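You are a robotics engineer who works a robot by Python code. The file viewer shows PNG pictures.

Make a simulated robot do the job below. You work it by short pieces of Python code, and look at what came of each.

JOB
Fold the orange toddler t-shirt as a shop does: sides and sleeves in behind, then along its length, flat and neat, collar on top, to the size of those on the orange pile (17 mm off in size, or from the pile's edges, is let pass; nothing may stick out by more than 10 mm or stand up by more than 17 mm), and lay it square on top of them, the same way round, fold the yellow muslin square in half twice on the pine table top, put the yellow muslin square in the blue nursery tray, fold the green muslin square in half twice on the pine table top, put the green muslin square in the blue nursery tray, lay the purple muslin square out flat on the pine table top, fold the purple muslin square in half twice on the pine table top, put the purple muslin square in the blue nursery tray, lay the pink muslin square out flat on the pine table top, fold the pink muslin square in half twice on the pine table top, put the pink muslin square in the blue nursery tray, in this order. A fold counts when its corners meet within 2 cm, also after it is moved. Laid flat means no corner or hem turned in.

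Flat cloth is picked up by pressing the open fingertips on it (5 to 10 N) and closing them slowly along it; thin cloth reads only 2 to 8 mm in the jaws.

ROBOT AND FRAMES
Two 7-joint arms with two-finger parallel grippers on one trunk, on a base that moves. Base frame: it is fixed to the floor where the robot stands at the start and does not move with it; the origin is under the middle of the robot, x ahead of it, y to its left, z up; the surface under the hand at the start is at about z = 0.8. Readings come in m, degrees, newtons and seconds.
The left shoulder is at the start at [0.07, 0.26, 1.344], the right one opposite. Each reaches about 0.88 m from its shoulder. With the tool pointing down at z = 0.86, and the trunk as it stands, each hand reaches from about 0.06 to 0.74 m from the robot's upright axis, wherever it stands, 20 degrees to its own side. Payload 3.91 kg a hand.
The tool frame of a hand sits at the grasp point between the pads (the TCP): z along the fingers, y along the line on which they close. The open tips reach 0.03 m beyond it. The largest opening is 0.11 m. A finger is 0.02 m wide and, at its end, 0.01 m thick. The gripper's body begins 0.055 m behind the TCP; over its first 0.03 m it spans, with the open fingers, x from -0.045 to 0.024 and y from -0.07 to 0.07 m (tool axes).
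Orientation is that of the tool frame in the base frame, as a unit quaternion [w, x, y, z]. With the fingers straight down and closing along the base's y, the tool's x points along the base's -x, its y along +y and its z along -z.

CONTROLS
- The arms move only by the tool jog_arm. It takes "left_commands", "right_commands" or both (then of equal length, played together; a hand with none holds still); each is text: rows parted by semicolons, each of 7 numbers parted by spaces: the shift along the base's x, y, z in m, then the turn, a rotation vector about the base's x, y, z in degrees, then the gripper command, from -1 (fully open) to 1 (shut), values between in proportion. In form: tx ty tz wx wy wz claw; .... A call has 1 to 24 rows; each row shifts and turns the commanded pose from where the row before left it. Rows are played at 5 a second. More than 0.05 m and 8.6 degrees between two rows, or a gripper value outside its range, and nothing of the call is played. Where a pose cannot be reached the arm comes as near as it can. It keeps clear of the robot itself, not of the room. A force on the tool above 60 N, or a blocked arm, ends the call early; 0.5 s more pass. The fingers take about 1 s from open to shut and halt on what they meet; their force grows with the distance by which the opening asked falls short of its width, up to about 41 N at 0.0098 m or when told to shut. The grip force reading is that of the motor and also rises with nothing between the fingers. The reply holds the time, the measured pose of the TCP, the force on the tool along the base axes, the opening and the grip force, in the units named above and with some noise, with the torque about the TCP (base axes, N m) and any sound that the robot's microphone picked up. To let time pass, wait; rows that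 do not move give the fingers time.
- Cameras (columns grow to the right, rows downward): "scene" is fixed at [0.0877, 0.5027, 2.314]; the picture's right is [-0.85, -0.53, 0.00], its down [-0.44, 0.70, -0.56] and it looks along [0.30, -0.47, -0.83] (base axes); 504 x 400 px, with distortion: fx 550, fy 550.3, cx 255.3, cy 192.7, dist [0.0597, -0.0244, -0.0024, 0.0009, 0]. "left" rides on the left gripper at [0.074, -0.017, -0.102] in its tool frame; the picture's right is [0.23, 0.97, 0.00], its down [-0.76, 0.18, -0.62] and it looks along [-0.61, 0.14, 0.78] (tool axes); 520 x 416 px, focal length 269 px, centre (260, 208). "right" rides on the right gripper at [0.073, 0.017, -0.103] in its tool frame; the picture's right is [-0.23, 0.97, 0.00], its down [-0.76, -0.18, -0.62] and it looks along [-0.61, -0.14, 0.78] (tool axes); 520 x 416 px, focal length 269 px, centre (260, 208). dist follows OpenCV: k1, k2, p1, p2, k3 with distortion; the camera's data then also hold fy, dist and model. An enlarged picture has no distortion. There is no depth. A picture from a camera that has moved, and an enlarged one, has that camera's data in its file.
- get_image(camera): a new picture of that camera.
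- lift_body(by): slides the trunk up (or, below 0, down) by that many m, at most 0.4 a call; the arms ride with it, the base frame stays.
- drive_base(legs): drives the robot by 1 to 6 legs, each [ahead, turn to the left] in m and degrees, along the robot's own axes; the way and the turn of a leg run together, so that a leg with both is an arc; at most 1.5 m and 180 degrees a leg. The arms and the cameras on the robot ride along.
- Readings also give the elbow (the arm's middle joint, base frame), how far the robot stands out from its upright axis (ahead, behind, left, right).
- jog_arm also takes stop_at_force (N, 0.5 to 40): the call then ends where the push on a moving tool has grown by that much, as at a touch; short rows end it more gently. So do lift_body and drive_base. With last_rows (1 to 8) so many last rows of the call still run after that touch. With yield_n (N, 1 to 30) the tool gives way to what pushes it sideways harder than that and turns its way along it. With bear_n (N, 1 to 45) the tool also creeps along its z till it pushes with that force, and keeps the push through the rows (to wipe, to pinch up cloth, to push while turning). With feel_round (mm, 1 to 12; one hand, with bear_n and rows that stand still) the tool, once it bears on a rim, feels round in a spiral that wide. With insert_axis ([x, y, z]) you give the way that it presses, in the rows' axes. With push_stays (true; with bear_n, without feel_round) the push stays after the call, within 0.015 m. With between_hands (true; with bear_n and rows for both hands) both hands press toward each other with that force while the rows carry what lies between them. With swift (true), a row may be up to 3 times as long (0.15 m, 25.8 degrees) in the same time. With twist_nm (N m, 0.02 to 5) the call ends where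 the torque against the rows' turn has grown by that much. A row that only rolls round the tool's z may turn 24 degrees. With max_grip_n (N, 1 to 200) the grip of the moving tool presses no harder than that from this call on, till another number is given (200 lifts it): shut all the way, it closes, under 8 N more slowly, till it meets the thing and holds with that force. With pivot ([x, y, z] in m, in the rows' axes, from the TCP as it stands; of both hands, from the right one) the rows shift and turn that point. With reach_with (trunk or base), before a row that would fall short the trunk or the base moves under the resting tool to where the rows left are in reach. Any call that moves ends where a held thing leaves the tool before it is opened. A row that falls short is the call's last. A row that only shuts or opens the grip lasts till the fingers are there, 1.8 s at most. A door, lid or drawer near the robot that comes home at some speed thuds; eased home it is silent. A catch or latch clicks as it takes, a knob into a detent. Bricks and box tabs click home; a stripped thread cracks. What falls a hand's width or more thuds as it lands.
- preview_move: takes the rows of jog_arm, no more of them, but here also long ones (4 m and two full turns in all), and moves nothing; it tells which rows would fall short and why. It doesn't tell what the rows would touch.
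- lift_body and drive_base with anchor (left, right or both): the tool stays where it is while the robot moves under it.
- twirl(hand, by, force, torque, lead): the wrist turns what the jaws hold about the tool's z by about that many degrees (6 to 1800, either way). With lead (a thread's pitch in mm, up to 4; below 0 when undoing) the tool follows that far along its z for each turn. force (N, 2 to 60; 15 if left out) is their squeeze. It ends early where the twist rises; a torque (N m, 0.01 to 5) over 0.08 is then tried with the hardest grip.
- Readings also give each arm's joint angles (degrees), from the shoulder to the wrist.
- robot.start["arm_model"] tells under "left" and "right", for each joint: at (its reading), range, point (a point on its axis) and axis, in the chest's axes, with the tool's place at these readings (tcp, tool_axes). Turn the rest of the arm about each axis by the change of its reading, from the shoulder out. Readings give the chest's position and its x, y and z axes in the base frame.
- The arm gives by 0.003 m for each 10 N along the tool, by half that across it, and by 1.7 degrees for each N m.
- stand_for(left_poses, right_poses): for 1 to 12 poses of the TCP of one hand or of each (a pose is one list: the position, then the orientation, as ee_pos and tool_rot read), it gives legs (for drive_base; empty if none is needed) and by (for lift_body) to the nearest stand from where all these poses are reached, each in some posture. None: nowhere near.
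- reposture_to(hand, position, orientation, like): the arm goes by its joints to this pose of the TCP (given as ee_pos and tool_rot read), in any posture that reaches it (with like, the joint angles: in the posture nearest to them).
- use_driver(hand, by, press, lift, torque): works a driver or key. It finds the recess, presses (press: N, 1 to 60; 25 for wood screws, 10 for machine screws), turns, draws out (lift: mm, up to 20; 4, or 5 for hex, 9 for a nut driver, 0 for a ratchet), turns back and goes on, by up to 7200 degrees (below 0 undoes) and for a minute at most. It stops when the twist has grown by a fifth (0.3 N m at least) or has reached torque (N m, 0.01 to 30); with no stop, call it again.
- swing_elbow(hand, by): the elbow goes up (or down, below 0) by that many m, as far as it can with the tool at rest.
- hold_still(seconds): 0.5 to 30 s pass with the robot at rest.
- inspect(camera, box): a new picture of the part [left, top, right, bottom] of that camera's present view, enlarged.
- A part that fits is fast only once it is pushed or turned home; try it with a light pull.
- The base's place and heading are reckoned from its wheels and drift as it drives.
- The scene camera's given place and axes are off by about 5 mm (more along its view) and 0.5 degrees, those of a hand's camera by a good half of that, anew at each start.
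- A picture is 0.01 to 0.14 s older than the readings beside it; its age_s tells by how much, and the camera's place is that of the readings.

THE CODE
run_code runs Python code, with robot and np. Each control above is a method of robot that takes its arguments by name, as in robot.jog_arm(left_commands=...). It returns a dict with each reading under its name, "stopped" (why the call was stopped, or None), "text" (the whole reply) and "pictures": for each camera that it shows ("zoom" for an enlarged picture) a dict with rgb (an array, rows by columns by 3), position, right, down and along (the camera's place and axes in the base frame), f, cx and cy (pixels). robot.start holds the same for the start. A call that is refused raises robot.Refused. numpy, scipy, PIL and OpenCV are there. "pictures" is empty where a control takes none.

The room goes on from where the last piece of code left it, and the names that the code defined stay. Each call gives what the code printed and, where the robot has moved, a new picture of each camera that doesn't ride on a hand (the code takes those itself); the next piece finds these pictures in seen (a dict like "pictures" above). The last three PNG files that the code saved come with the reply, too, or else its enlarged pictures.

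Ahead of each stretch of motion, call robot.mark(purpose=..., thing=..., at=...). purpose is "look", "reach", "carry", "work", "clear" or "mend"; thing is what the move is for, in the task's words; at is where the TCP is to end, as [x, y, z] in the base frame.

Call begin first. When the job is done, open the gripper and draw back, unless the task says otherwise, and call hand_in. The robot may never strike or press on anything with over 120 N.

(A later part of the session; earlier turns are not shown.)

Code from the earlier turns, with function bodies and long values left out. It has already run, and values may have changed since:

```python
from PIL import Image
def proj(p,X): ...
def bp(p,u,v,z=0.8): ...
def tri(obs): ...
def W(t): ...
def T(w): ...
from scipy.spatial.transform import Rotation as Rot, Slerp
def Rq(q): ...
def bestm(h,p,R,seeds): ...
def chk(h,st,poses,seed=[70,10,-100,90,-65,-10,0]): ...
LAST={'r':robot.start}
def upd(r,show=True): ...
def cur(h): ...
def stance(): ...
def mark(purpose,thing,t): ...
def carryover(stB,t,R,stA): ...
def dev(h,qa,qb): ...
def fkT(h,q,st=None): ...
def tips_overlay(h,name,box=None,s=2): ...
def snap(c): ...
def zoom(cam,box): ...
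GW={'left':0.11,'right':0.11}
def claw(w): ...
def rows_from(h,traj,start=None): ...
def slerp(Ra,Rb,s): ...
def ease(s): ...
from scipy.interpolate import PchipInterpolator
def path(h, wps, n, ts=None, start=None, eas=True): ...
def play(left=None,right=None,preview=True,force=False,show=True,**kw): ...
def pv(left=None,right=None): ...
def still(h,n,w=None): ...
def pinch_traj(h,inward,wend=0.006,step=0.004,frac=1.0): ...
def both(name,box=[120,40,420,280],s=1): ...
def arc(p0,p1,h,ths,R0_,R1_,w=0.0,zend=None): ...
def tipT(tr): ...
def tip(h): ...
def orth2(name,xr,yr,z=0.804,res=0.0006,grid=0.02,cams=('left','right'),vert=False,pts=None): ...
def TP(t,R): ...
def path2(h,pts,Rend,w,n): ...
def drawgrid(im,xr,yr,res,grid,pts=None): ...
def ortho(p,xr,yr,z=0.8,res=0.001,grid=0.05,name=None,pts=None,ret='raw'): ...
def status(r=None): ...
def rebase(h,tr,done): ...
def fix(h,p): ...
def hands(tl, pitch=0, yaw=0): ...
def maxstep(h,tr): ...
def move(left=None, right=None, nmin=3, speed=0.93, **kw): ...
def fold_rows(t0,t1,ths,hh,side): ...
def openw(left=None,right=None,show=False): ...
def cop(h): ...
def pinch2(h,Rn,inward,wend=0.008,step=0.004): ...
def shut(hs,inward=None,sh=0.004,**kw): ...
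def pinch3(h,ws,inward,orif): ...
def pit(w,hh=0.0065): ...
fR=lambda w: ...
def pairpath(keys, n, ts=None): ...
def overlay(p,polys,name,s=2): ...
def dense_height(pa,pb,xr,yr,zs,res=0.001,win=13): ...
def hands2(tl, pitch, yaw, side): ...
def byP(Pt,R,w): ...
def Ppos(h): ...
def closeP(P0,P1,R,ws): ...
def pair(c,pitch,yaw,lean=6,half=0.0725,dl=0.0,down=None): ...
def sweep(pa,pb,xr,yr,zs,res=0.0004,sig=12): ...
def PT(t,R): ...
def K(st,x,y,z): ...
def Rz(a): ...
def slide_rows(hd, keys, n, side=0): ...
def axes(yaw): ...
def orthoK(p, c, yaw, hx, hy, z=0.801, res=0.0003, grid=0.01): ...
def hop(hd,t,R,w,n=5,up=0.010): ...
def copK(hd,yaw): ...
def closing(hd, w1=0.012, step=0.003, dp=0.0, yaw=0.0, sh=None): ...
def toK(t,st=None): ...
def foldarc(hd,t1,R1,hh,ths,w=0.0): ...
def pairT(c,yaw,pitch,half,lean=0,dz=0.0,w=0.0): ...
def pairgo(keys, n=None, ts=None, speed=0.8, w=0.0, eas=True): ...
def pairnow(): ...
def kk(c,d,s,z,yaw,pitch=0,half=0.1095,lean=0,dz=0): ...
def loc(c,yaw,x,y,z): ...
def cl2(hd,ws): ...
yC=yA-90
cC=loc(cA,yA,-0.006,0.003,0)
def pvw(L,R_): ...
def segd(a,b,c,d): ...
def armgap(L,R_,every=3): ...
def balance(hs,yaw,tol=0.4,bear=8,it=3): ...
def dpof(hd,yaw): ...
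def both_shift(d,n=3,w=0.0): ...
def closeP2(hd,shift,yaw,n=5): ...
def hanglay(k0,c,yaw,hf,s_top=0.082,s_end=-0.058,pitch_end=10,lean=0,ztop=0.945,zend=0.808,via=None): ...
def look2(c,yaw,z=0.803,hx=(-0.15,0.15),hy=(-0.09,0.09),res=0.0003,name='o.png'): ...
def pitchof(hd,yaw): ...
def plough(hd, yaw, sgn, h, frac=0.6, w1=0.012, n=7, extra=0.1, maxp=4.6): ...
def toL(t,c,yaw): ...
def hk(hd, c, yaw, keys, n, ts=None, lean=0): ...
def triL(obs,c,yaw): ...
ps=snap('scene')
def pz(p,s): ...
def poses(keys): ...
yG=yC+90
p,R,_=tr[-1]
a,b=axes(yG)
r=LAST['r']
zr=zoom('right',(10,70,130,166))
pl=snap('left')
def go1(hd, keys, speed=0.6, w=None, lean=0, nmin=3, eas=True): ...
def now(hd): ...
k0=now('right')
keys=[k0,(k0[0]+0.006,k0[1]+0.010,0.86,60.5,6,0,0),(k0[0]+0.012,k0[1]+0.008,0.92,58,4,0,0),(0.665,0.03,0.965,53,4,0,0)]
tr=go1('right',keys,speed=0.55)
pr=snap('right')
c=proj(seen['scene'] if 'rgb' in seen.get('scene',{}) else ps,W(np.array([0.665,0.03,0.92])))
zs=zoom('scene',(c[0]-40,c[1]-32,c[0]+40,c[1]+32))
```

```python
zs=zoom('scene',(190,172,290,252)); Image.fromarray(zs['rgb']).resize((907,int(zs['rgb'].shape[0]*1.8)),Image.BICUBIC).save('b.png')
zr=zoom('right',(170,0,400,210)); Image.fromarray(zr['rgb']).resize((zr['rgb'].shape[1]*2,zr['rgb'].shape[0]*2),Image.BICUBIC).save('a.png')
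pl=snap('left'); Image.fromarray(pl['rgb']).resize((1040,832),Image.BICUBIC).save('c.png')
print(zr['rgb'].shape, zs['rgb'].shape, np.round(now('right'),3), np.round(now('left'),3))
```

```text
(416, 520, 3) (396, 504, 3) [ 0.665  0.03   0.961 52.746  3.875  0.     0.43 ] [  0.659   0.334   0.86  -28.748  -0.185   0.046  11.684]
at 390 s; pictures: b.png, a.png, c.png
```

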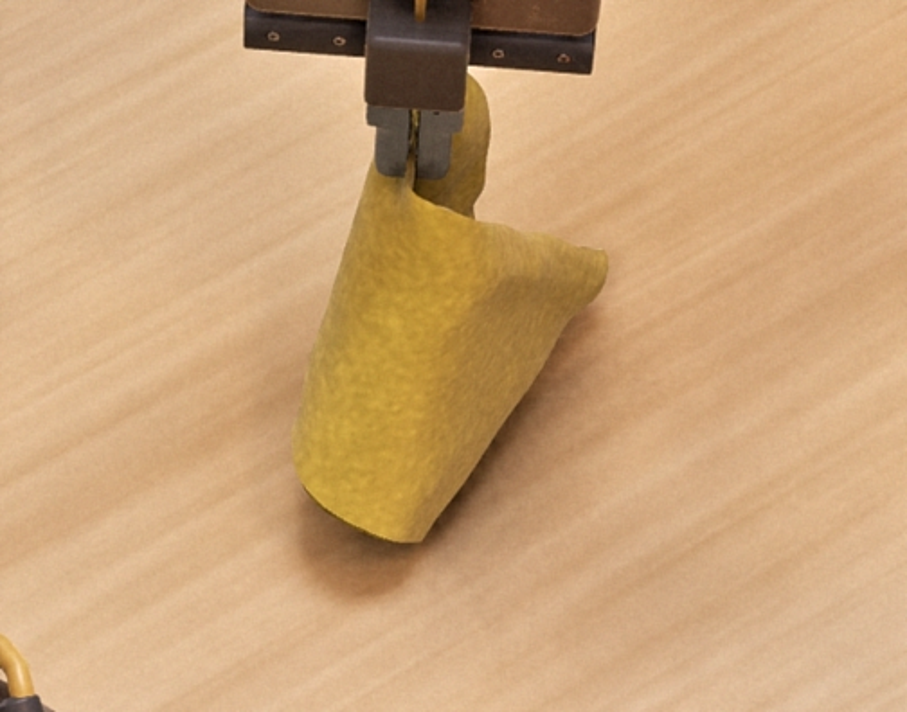

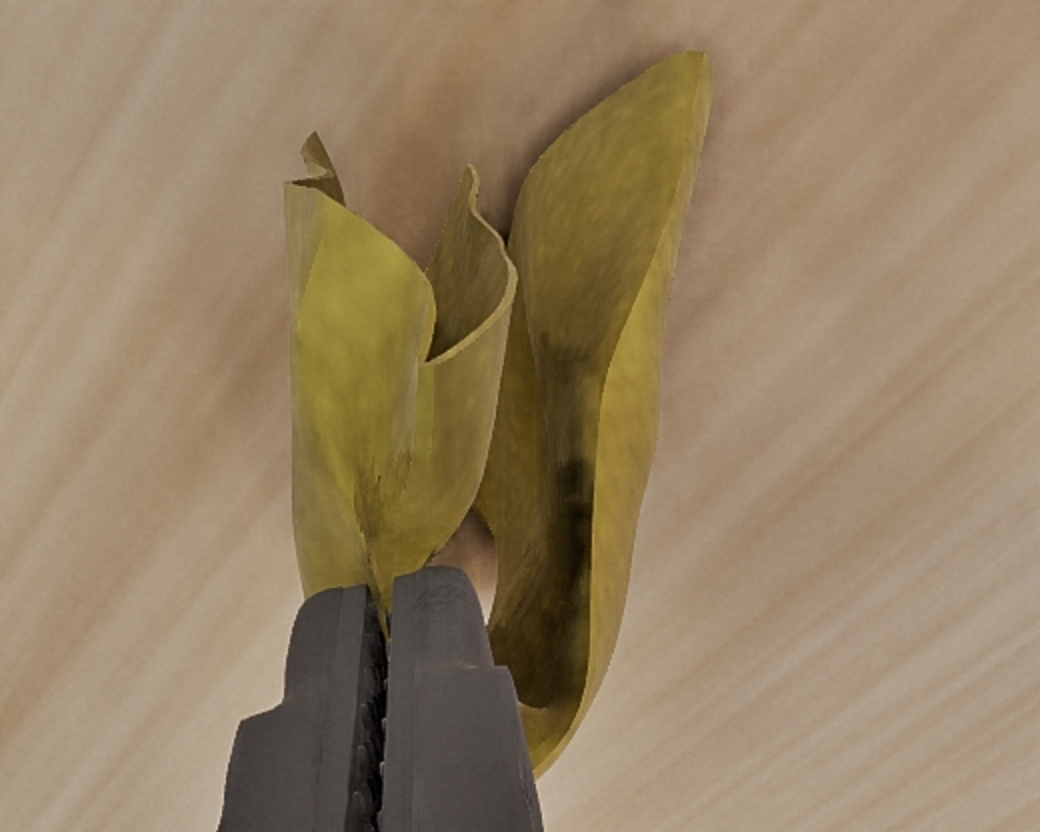

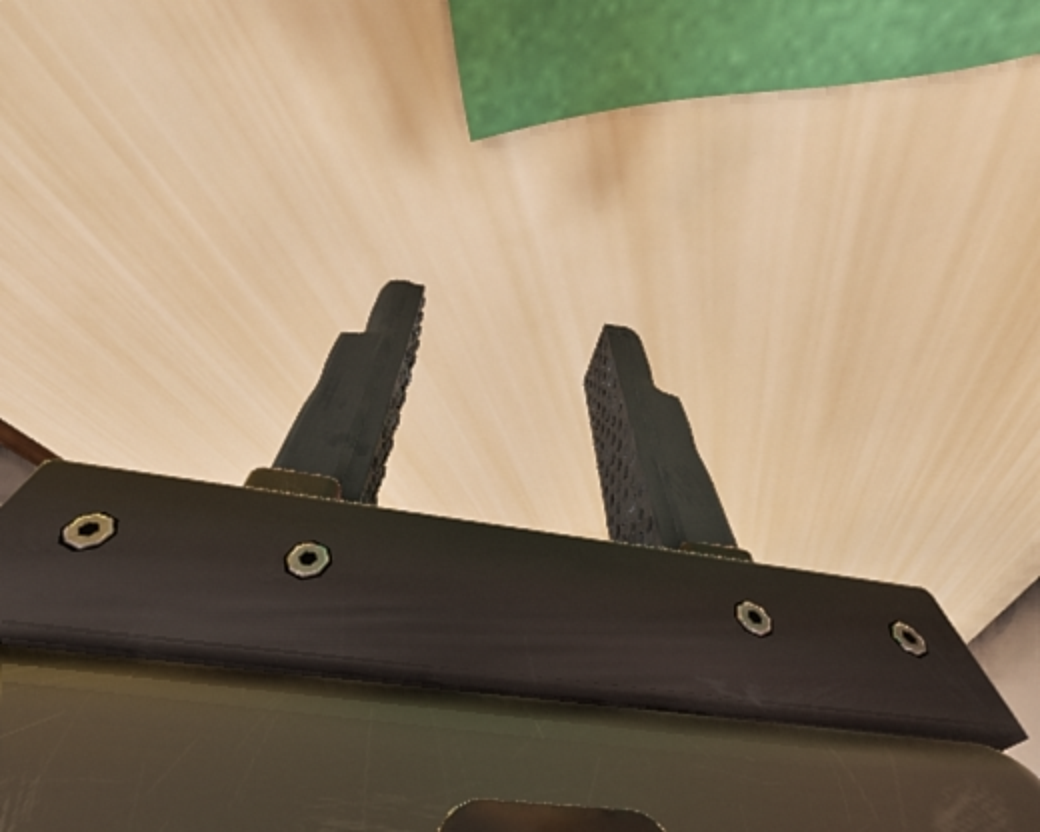

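```python
def chk1(hd,keys,st_=None):
    side=0 if hd=='left' else 1
    ps_=[(TP(k[:3],hands2(k[6] if len(k)>6 else 0,k[4],k[3],side)),hands2(k[6] if len(k)>6 else 0,k[4],k[3],side)) for k in keys]
    return chk(hd,st_ or stance(),ps_,seed=LAST['r'][hd+'_joint angles'])
for ps0 in (60,80,100):
    print(ps0)
    e=np.array([0.60,-0.10]); d=np.array([np.cos(np.radians(ps0)),np.sin(np.radians(ps0))])
    chk1('right',[(*(e+0.23*d),1.05,ps0,0,0,-38),(*(e+0.12*d),0.90,ps0-25,5,0,-20),(*e,0.81,ps0-45,10,0,0)])
# where the cloth hangs
zs_,zr_=zs,zr
print(T(bp(zs,*pz((420,541),1.8),0.81)).round(3))
X,e=tri([(zr,*pz((705,55),2)),(zs,*pz((606,255),1.8))]); print('M1a',T(X).round(3),e)
```

```text
60
   right [0.699 0.108 1.074] q [ 116.  -15. -130.   85.  -79.    9.   54.] err 0.000 m 5 elb [ 0.56 -0.01  1.41]
   right [0.652 0.011 0.928] q [  99.    4. -126.  102.  -73.   -5.   85.] err 0.000 m 10 elb [ 0.65 -0.11  1.31]
   right [ 0.595 -0.101  0.84 ] q [  78.   34. -114.  122.  -69.  -35.   93.] err 0.000 m 15 elb [ 0.67 -0.3   1.19]
80
   right [0.622 0.13  1.074] q [ 121.  -17. -124.  104.  -75.    0.   58.] err 0.000 m 5 elb [ 0.53 -0.    1.44]
   right [0.611 0.022 0.928] q [ 100.    1. -125.  112.  -72.  -13.   78.] err 0.000 m 11 elb [ 0.64 -0.09  1.32]
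   right [ 0.596 -0.103  0.84 ] q [  75.   39. -109.  122.  -67.  -34.   67.] err 0.000 m 17 elb [ 0.66 -0.33  1.18]
100
   right [0.542 0.123 1.074] q [ 125.  -20. -117.  123.  -73.  -10.   62.] err 0.000 m 2 elb [0.51 0.   1.46]
   right [0.569 0.018 0.928] q [ 100.   -0. -126.  124.  -72.  -22.   71.] err 0.000 m 12 elb [ 0.63 -0.08  1.32]
   right [ 0.597 -0.104  0.84 ] q [  72.   42. -105.  121.  -65.  -32.   41.] err 0.000 m 19 elb [ 0.65 -0.36  1.17]
[0.612 0.062 0.81 ]
M1a [ 0.663 -0.049  0.833] [0.0024, 0.0024]
at 390 s; pictures: none, as the robot has not moved
```

```python
k0=now('right')
keys=[k0,(0.675,0.055,1.01,58,2,0,-16),(0.69,0.095,1.055,65,0,0,-36)]
tr=go1('right',keys,speed=0.6); print(len(tr))
mark('mend','yellow muslin square',tr[-1][0])
play(None,tr)
pr=snap('right'); Image.fromarray(pr['rgb']).resize((1040,832),Image.BICUBIC).save('a.png')
c=proj(ps,W(np.array([0.69,0.095,0.96]))); print(c)
zs=zoom('scene',(c[0]-55,c[1]-44,c[0]+55,c[1]+44)); Image.fromarray(zs['rgb']).resize((907,int(zs['rgb'].shape[0]*1.8)),Image.BICUBIC).save('b.png')
```

```text
10
t=392.6 stance [ 0.133 -0.04  22.923  1.272]
  l p [0.662 0.339 0.889] z [-0.1  -0.18 -0.98] x [ 0.47  0.86 -0.2 ] w 0.0464 g 0.0 F [ 0.4 -0.  -0.3] q [  89    1 -134   45  -55   41    2] elb [0.45 0.36 1.24]
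  r p [0.673 0.103 1.079] z [ 0.54 -0.25 -0.81] x [ 0.73 -0.34  0.59] w 0.0021 g 41.1 F [ 0.2 -0.1 -0.5] q [ 119  -14 -128   94  -76    8   57] elb [ 0.55 -0.02  1.43]
[211.06  193.796]
at 393 s; pictures: scene, a.png, b.png
```

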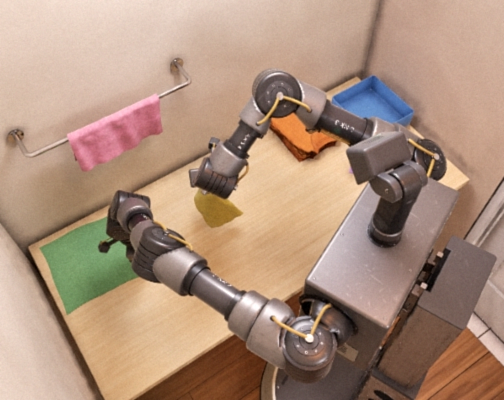

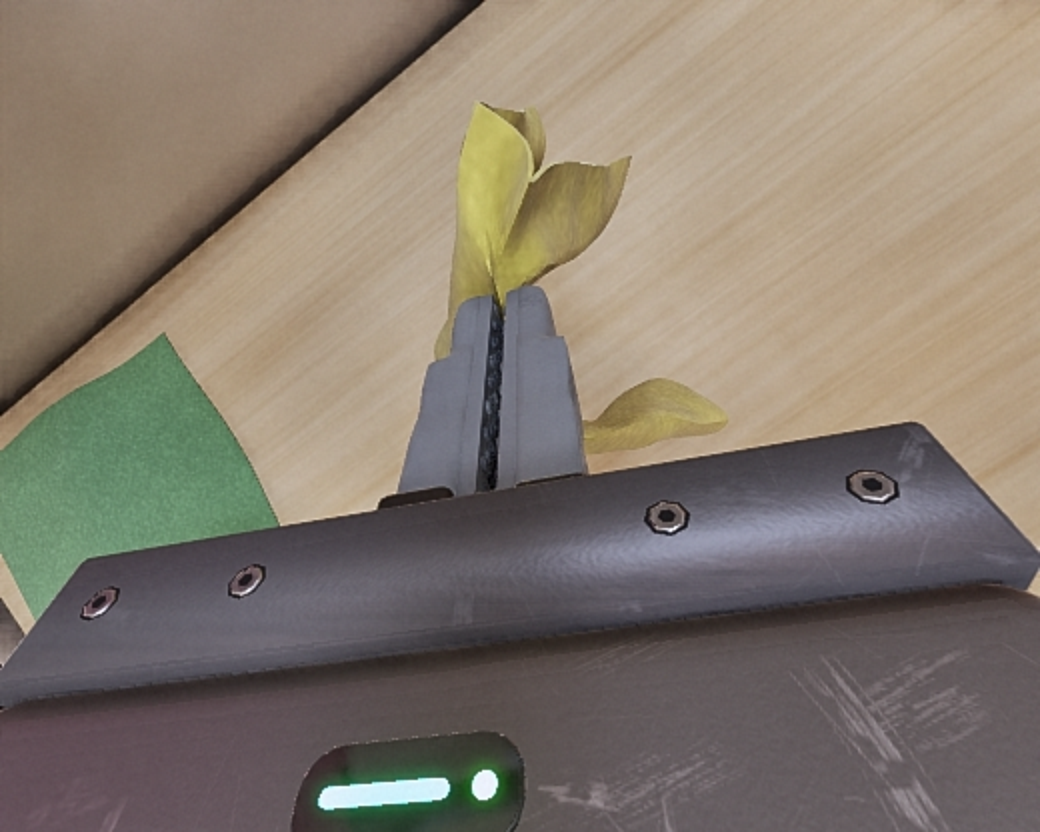

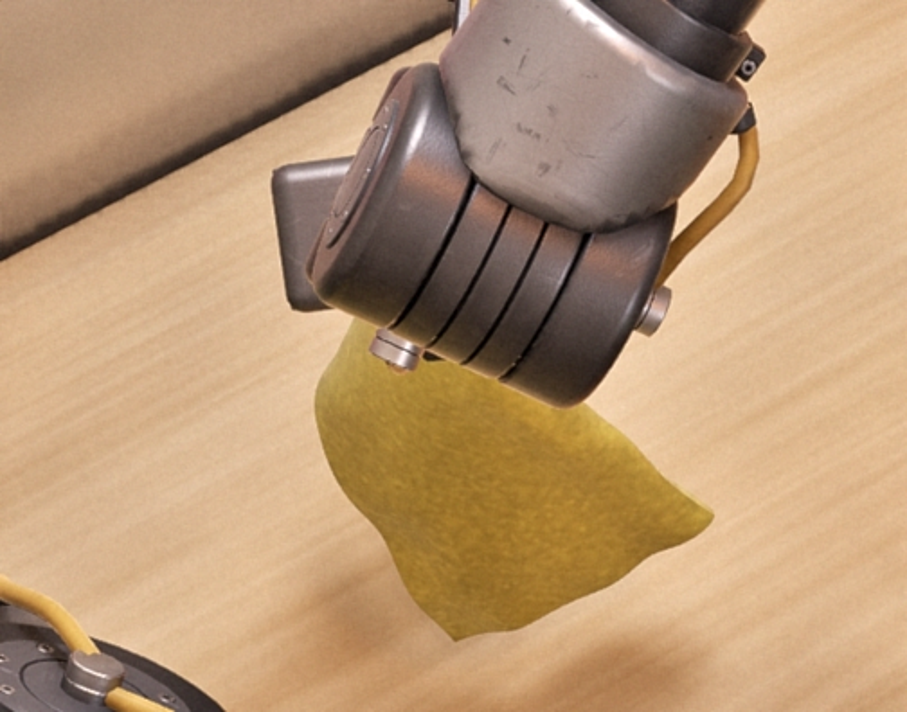

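```python
for nm,a_,b_ in [('M1a',(727,420),(713,517)),('K1',(660,378),(458,640))]:
    X,e=tri([(pr,*pz(a_,2)),(zs,*pz(b_,1.8))]); print(nm,T(X).round(3),e)
k0=now('right'); print(np.round(k0,3))
d=axes(-101)[0]; s0=np.array([0.672,0.10,0])
def kd(s,z,yaw,pitch,lean): p=s0+s*d; return (p[0],p[1],z,yaw,pitch,0,lean)
keys=[k0,kd(0,1.042,28,0,-33),kd(0.05,0.995,26,0,-28),kd(0.13,0.925,29,2,-18),kd(0.21,0.858,33,5,-7),kd(0.28,0.81,35,8,0)]
chk1('right',keys[1:])
tr=go1('right',keys,speed=0.6); print(len(tr)); armgap(still('left',len(tr)),tr,4)
```

```text
M1a [0.608 0.038 0.91 ] [0.0015, 0.0015]
K1 [0.651 0.084 0.831] [0.0388, 0.0388]
[  0.689   0.096   1.055  65.019  -0.01    0.    -36.237]
   right [0.664 0.114 1.067] q [ 114.  -23. -136.   69.  -83.   34.   70.] err 0.000 m 0 elb [0.53 0.03 1.39]
   right [0.656 0.064 1.021] q [ 111.  -11. -131.   86.  -77.   23.   84.] err 0.000 m 7 elb [ 0.58 -0.03  1.39]
   right [ 0.642 -0.02   0.954] q [ 103.    8. -126.  108.  -72.    1.   90.] err 0.000 m 11 elb [ 0.65 -0.13  1.34]
   right [ 0.628 -0.104  0.888] q [  90.   32. -119.  120.  -71.  -21.   77.] err 0.000 m 13 elb [ 0.68 -0.28  1.25]
   right [ 0.615 -0.177  0.84 ] q [  70.   53. -103.  122.  -66.  -31.   51.] err 0.000 m 18 elb [ 0.63 -0.42  1.18]
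28
0 wrist 0.287 fore 0.214 [  86.    0. -127.   39.  -64.   37.   -6.] [ 119.  -15. -128.   92.  -77.   10.   58.]
4 wrist 0.255 fore 0.187 [  86.   -0. -125.   36.  -67.   36.   -9.] [ 117.  -21. -133.   79.  -80.   24.   64.]
8 wrist 0.235 fore 0.179 [  86.   -0. -125.   36.  -67.   36.   -9.] [ 114.  -23. -136.   68.  -83.   33.   69.]
12 wrist 0.274 fore 0.240 [  86.   -0. -125.   36.  -67.   36.   -9.] [ 110.   -8. -130.   90.  -76.   21.   85.]
16 wrist 0.362 fore 0.341 [  86.   -0. -125.   36.  -67.   36.   -9.] [ 103.    9. -126.  109.  -72.   -0.   90.]
20 wrist 0.460 fore 0.447 [  86.   -0. -125.   36.  -67.   36.   -9.] [  92.   29. -120.  119.  -70.  -19.   80.]
24 wrist 0.538 fore 0.529 [  86.   -0. -125.   36.  -67.   36.   -9.] [  79.   45. -111.  122.  -68.  -29.   62.]
27 wrist 0.574 fore 0.566 [  86.   -0. -125.   36.  -67.   36.   -9.] [  71.   53. -104.  122.  -65.  -31.   52.]
at 393 s; pictures: none, as the robot has not moved
```

```python
s0=np.array([0.668,0.085,0]); d=axes(-102)[0]
keys=[k0,kd(0,1.035,34,0,-31),kd(0.045,0.99,28,0,-27),kd(0.125,0.925,29,2,-18)]
tr=go1('right',keys,speed=0.7); print(len(tr))
play(None,tr)
def views(hd,t,half=55):
    global pr,pl,zs
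    p_=snap(hd)
    if hd=='right': pr=p_
    else: pl=p_
    Image.fromarray(p_['rgb']).resize((1040,832),Image.BICUBIC).save('a.png')
    c=proj(ps,W(np.array(t,float))); zs=zoom('scene',(c[0]-half,c[1]-half*0.8,c[0]+half,c[1]+half*0.8))
    Image.fromarray(zs['rgb']).resize((907,int(zs['rgb'].shape[0]*1.8)),Image.BICUBIC).save('b.png')
views('right',(0.64,0.02,0.85))
```

```text
15
t=397.6 stance [ 0.133 -0.04  22.923  1.272]
  l p [0.662 0.339 0.889] z [-0.1  -0.18 -0.98] x [ 0.47  0.86 -0.2 ] w 0.0464 g 0.1 F [ 0.3  0.1 -0.4] q [  89    1 -134   45  -55   41    2] elb [0.45 0.36 1.24]
  r p [ 0.637 -0.03   0.953] z [ 0.17 -0.25 -0.95] x [ 0.45 -0.84  0.3 ] w 0.0021 g 41.4 F [ 0.1  0.1 -0.4] q [ 106    8 -131  112  -67    1   93] elb [ 0.65 -0.13  1.36]
at 398 s; pictures: scene, a.png, b.png
```

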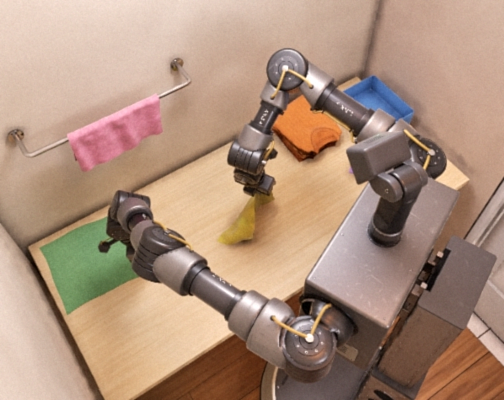

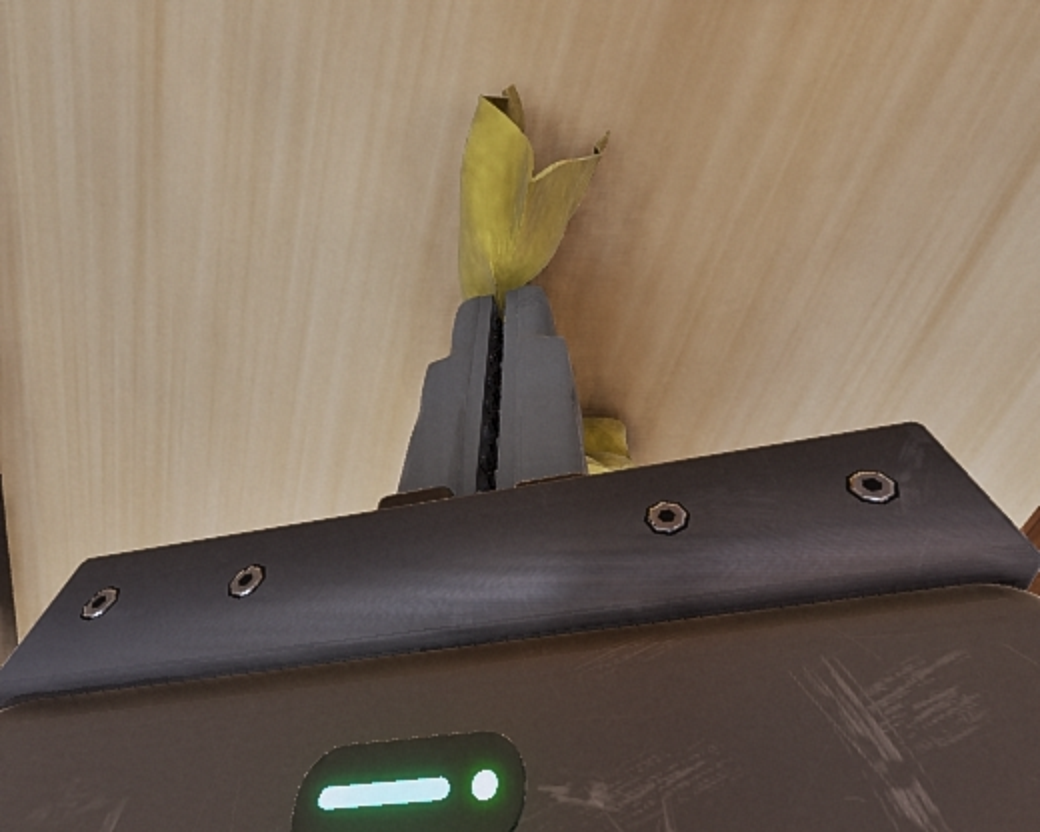

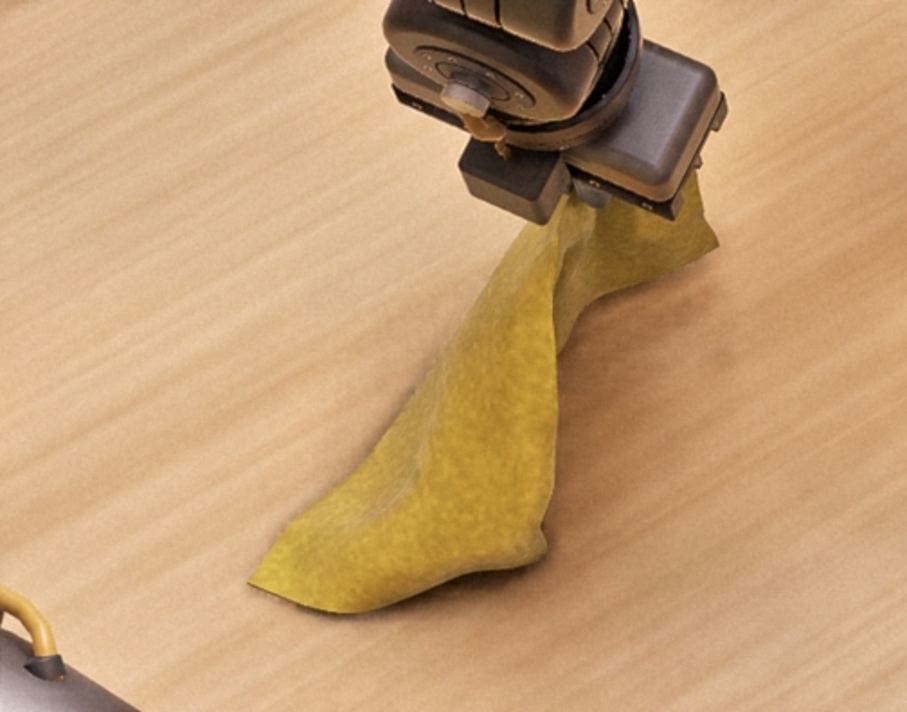

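```python
for nm,p_,z in [('K1',(249,583),0.803),('roll',(545,548),0.81),('K3',(718,245),0.84),('edge',(340,612),0.803)]: print(nm,T(bp(zs,*pz(p_,1.8),z)).round(3))
z2=zoom('scene',(212,205,272,253)); Image.fromarray(z2['rgb']).resize((1008,792),Image.BICUBIC).save('a.png')
zr=zoom('right',(200,20,330,124)); Image.fromarray(zr['rgb']).resize((1040,832),Image.BICUBIC).save('b.png')
X,e=tri([(pr,*pz((608,133),2)),(zs,*pz((718,245),1.8))]); print('K3',T(X).round(3),e)
print(np.round(now('right'),3))
```

```text
K1 [0.624 0.127 0.803]
roll [0.57  0.026 0.81 ]
K3 [ 0.631 -0.098  0.84 ]
edge [0.594 0.105 0.803]
K3 [ 0.632 -0.1    0.837] [0.0001, 0.0001]
[  0.642  -0.038   0.925  28.896   1.951   0.    -17.594]
at 400 s; pictures: a.png, b.png
```

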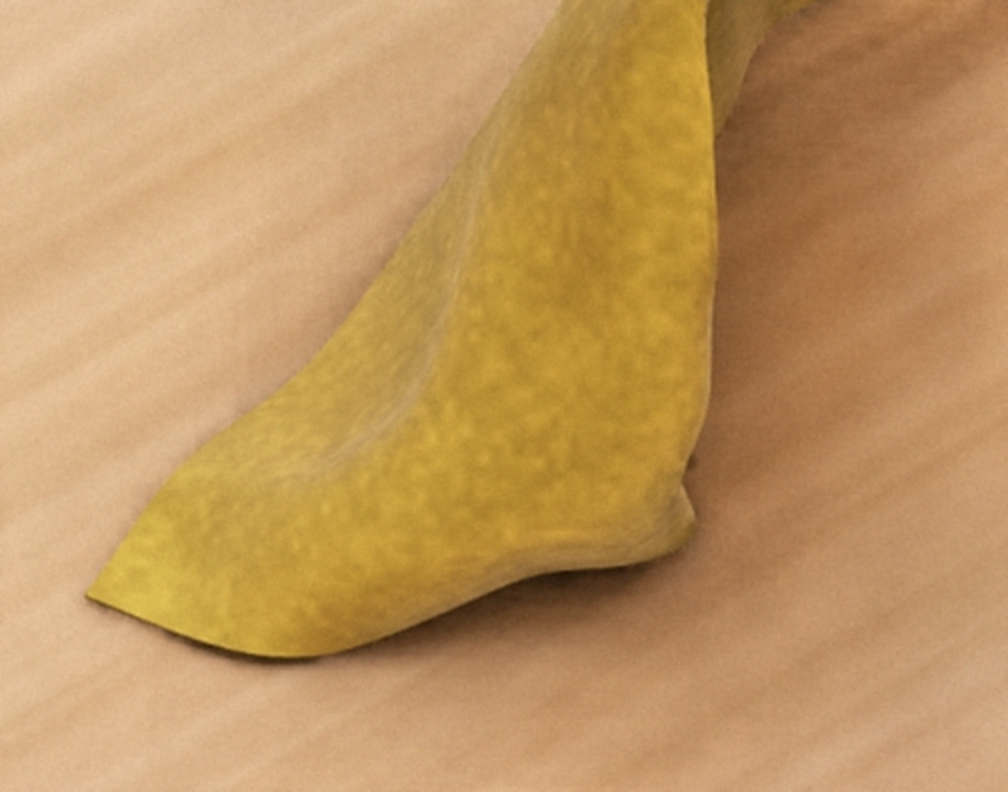

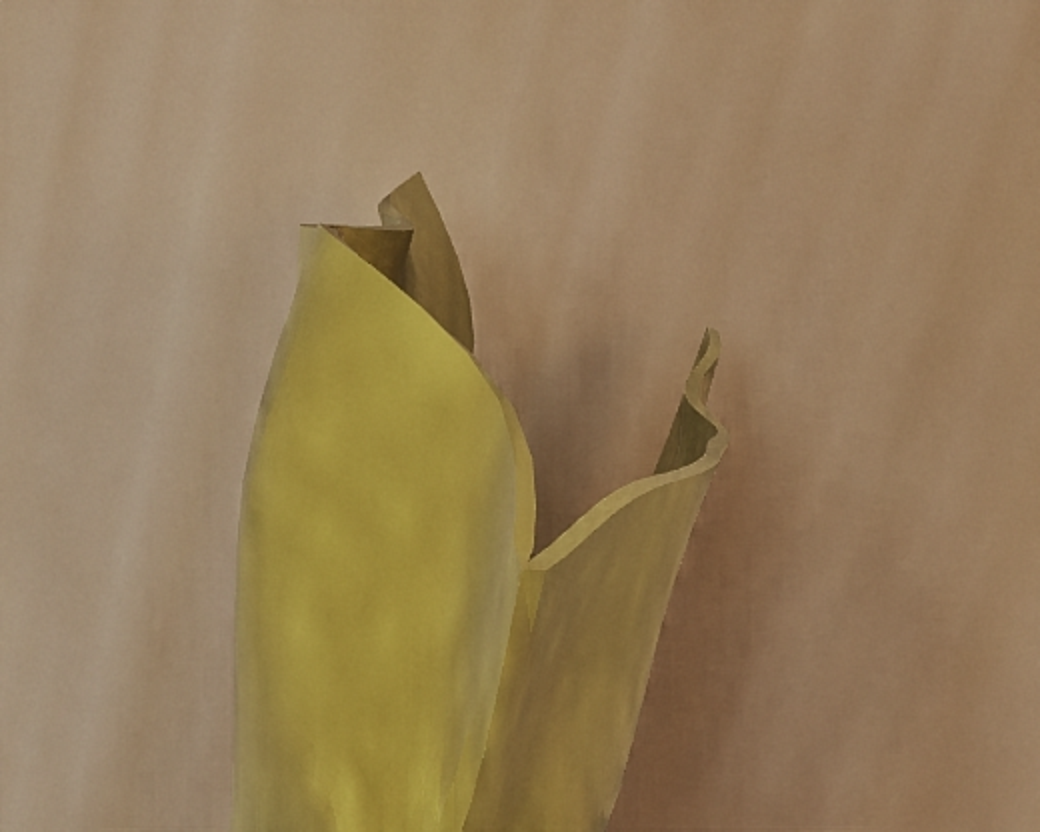

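```python
k0=now('right')
keys=[k0,(0.668,-0.062,0.943,33,2,0,-16),(0.70,-0.092,0.935,38,2,0,-12),(0.725,-0.122,0.912,42,2,0,-8)]
tr=go1('right',keys,speed=0.55); print(len(tr))
play(None,tr)
views('right',(0.66,-0.03,0.85))
```

```text
7
t=401.8 stance [ 0.133 -0.04  22.923  1.271]
  l p [0.662 0.339 0.889] z [-0.1  -0.18 -0.98] x [ 0.47  0.86 -0.2 ] w 0.0464 g 0.1 F [ 0.5  0.1 -0.4] q [  89    1 -134   45  -55   41    2] elb [0.45 0.36 1.24]
  r p [ 0.722 -0.12   0.942] z [ 0.12 -0.08 -0.99] x [ 0.66 -0.74  0.14] w 0.0021 g 41.1 F [ 0.3  0.1 -0.5] q [ 102   34 -126  107  -65   -5   51] elb [ 0.67 -0.3   1.32]
at 402 s; pictures: scene, a.png, b.png
```

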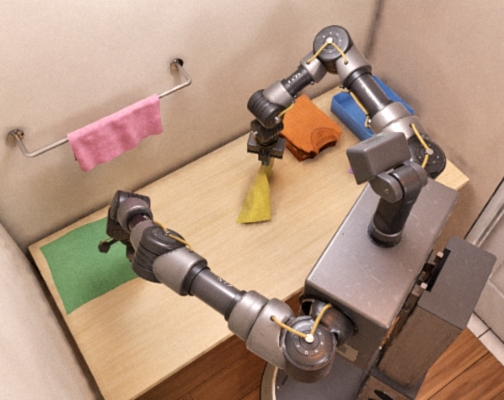

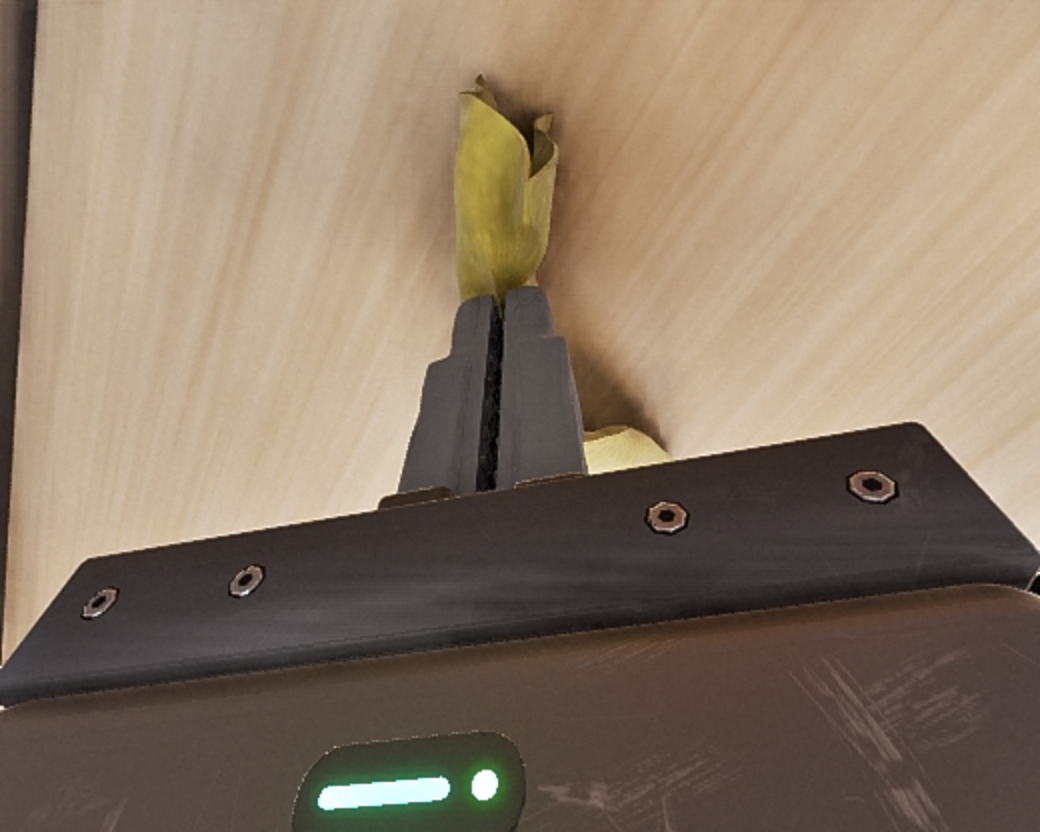

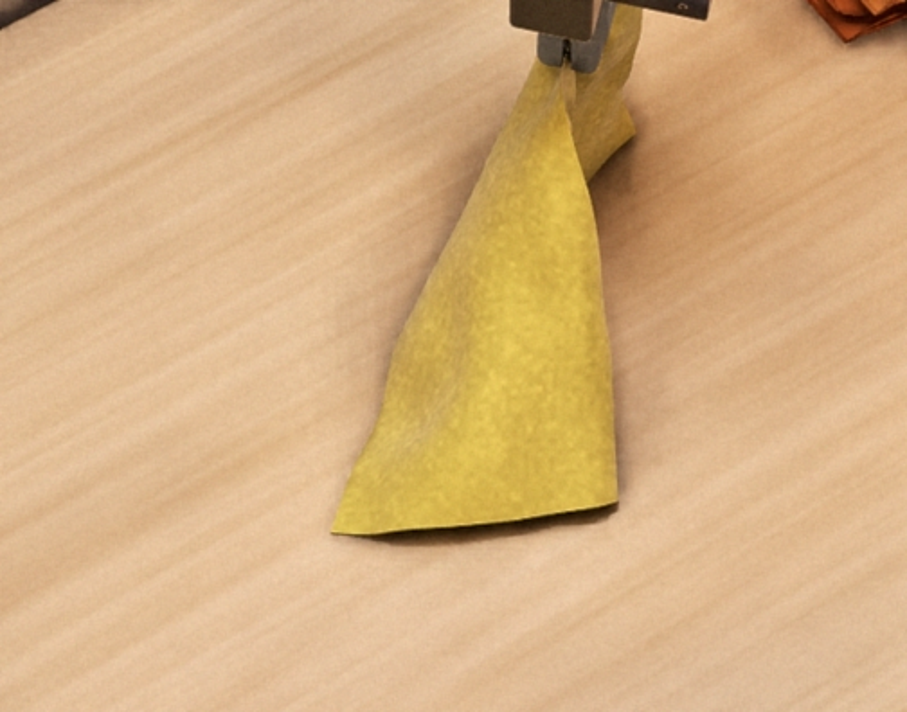

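```python
for nm,p_,z in [('K1',(332,533),0.803),('M1a',(618,501),0.804),('K3',(635,135),0.81),('pile',(848,42),0.83)]: print(nm,T(bp(zs,*pz(p_,1.8),z)).round(3))
X,e=tri([(pr,*pz((552,114),2)),(zs,*pz((635,135),1.8))]); print('K3',T(X).round(3),e)
print(T(bp(pr,*pz((480,75),2),0.815)).round(3))
print(np.round(now('right'),3))
zq=zoom('scene',(270,85,350,165)); ortho(zq,(0.62,0.95),(-0.50,-0.17),z=0.83,res=0.0005,grid=0.02,name='a.png')
```

```text
K1 [0.646 0.041 0.803]
M1a [ 0.594 -0.06   0.804]
K3 [ 0.733 -0.167  0.81 ]
pile [ 0.711 -0.259  0.83 ]
K3 [ 0.741 -0.17   0.8  ] [0.002, 0.002]
[ 0.772 -0.166  0.815]
[ 0.725 -0.122  0.912 42.343  2.125  0.    -8.228]
at 402 s; pictures: a.png
```

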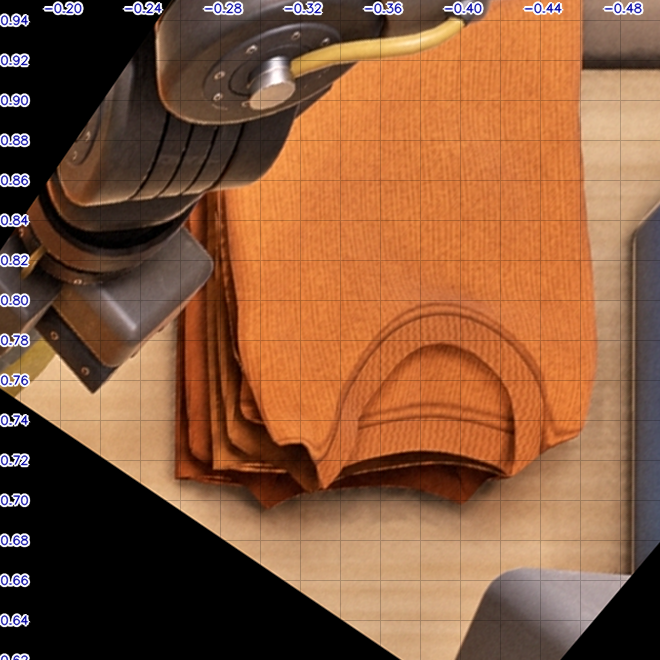

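```python
k0=now('right')
keys=[k0,(0.697,-0.152,0.903,36,3,0,-6),(0.655,-0.182,0.878,24,5,0,-3),(0.61,-0.202,0.843,10,8,0,0)]
tr=go1('right',keys,speed=0.55); print(len(tr))
play(None,tr)
views('right',(0.63,-0.12,0.83))
```

```text
11
t=404.8 stance [ 0.133 -0.04  22.923  1.272]
  l p [0.662 0.339 0.889] z [-0.1  -0.18 -0.98] x [ 0.47  0.86 -0.2 ] w 0.0464 g 0.1 F [ 0.5  0.1 -0.4] q [  89    1 -134   44  -55   41    2] elb [0.45 0.36 1.24]
  r p [ 0.605 -0.202  0.872] z [ 0.14  0.02 -0.99] x [ 0.17 -0.99 -0.  ] w 0.0021 g 41.3 F [ 0.2 -0.  -0.5] q [  88   51 -124  129  -61  -31   86] elb [ 0.64 -0.41  1.25]
at 405 s; pictures: scene, a.png, b.png
```

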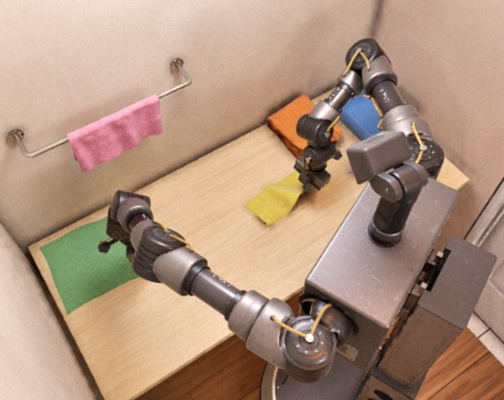

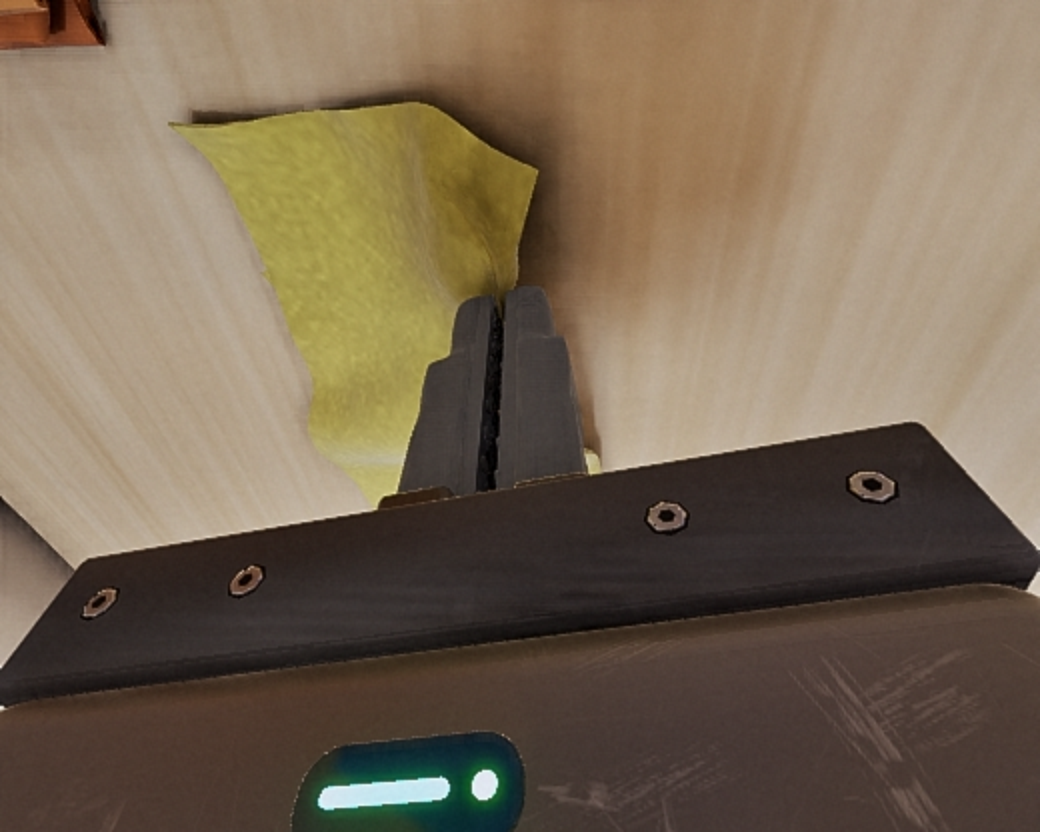

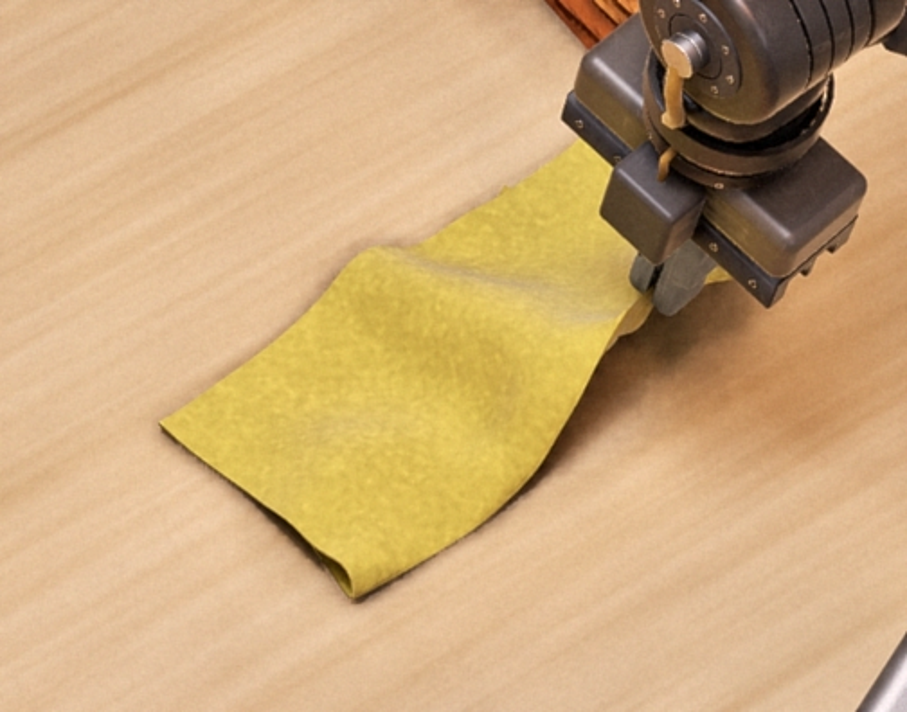

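```python
zr=zoom('right',(70,35,290,211)); Image.fromarray(zr['rgb']).resize((1040,832),Image.BICUBIC).save('a.png')
z2=zoom('scene',(268,165,328,213)); Image.fromarray(z2['rgb']).resize((1008,792),Image.BICUBIC).save('b.png')
for nm,p_,z in [('K1',(161,425),0.803),('M1a',(355,598),0.802),('bit',(505,188),0.803),('under',(625,337),0.803)]: print(nm,T(bp(zs,*pz(p_,1.8),z)).round(3))
for nm,p_,z in [('K4',(170,124),0.808),('M1b',(538,171),0.815),('bit',(263,268),0.803)]: print(nm,T(bp(pr,*pz(p_,2),z)).round(3))
```

```text
K1 [ 0.687 -0.016  0.803]
M1a [ 0.577 -0.035  0.802]
bit [ 0.704 -0.199  0.803]
under [ 0.616 -0.196  0.803]
K4 [ 0.714 -0.248  0.808]
M1b [ 0.604 -0.234  0.815]
bit [ 0.706 -0.2    0.803]
at 405 s; pictures: a.png, b.png
```

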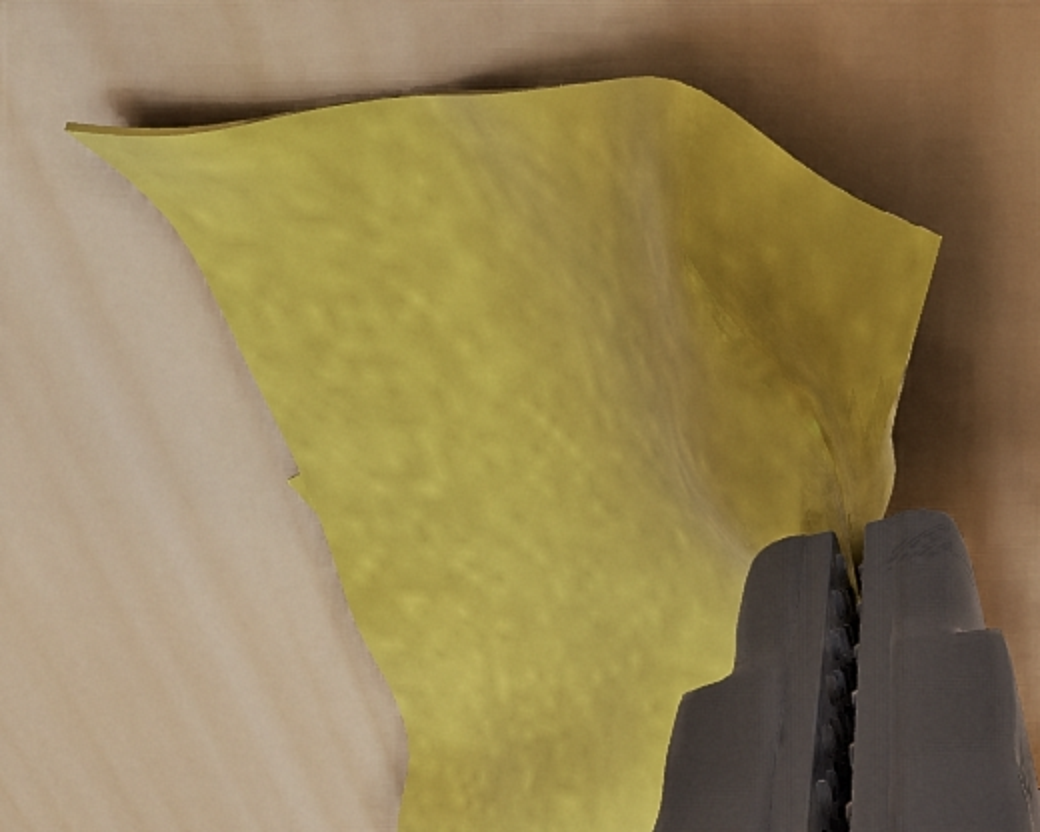

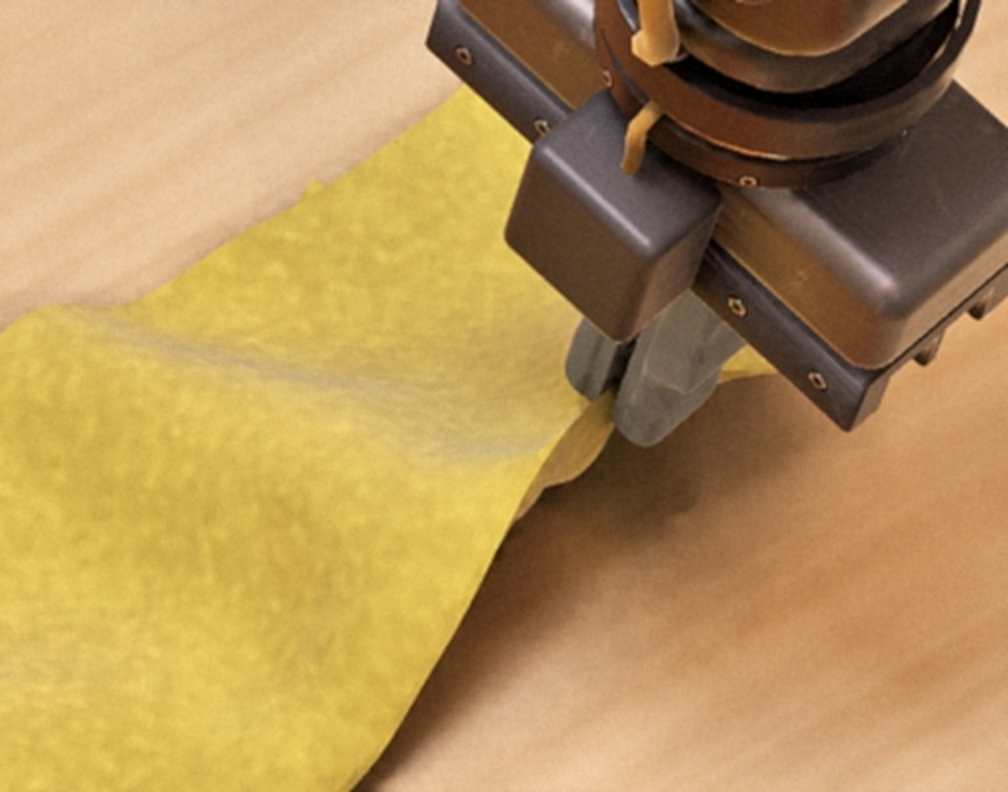

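```python
st=stance(); kL=now('left')
t1=K(st,0.46,0.02,0.865); print(t1)
mark('mend','yellow muslin square',TP((0.582,-0.05,0.805),hands2(0,3,12,0)))
trL=go1('left',[kL,(*t1,12+18,3,0.032,4)],speed=0.8); print(len(trL))
play(trL,None,show=False)
r=upd(robot.drive_base(legs=[[0,-18]],anchor='right'))
st=stance(); print(st,np.round(now('left'),3),np.round(now('right'),3))
views('left',(0.63,-0.10,0.82))
```

```text
[0.549 0.158 0.865]
12
t=411.4 stance [ 0.133 -0.04   4.677  1.272]
  l p [0.588 0.019 0.895] z [ 0.07 -0.06 -1.  ] x [-0.19  0.98 -0.07] w 0.0314 g 0.1 F [ 0.3 -0.1 -0.5] q [  85    5 -106   98  -71  -11   99] elb [0.56 0.26 1.23]
  r p [ 0.605 -0.204  0.873] z [ 0.13  0.02 -0.99] x [ 0.16 -0.99 -0.  ] w 0.0021 g 40.7 F [ 0.4 -0.2 -0.6] q [  88   28 -119  114  -61  -20   78] elb [ 0.58 -0.42  1.25]
(np.float64(0.13292465555951063), np.float64(-0.0396637863092451), np.float64(4.677236978464988), np.float64(1.2716)) [ 0.59   0.018  0.865 11.267  3.064  0.032  4.063] [ 0.609 -0.203  0.843  9.254  7.847  0.     0.034]
at 411 s; pictures: scene, a.png, b.png
```

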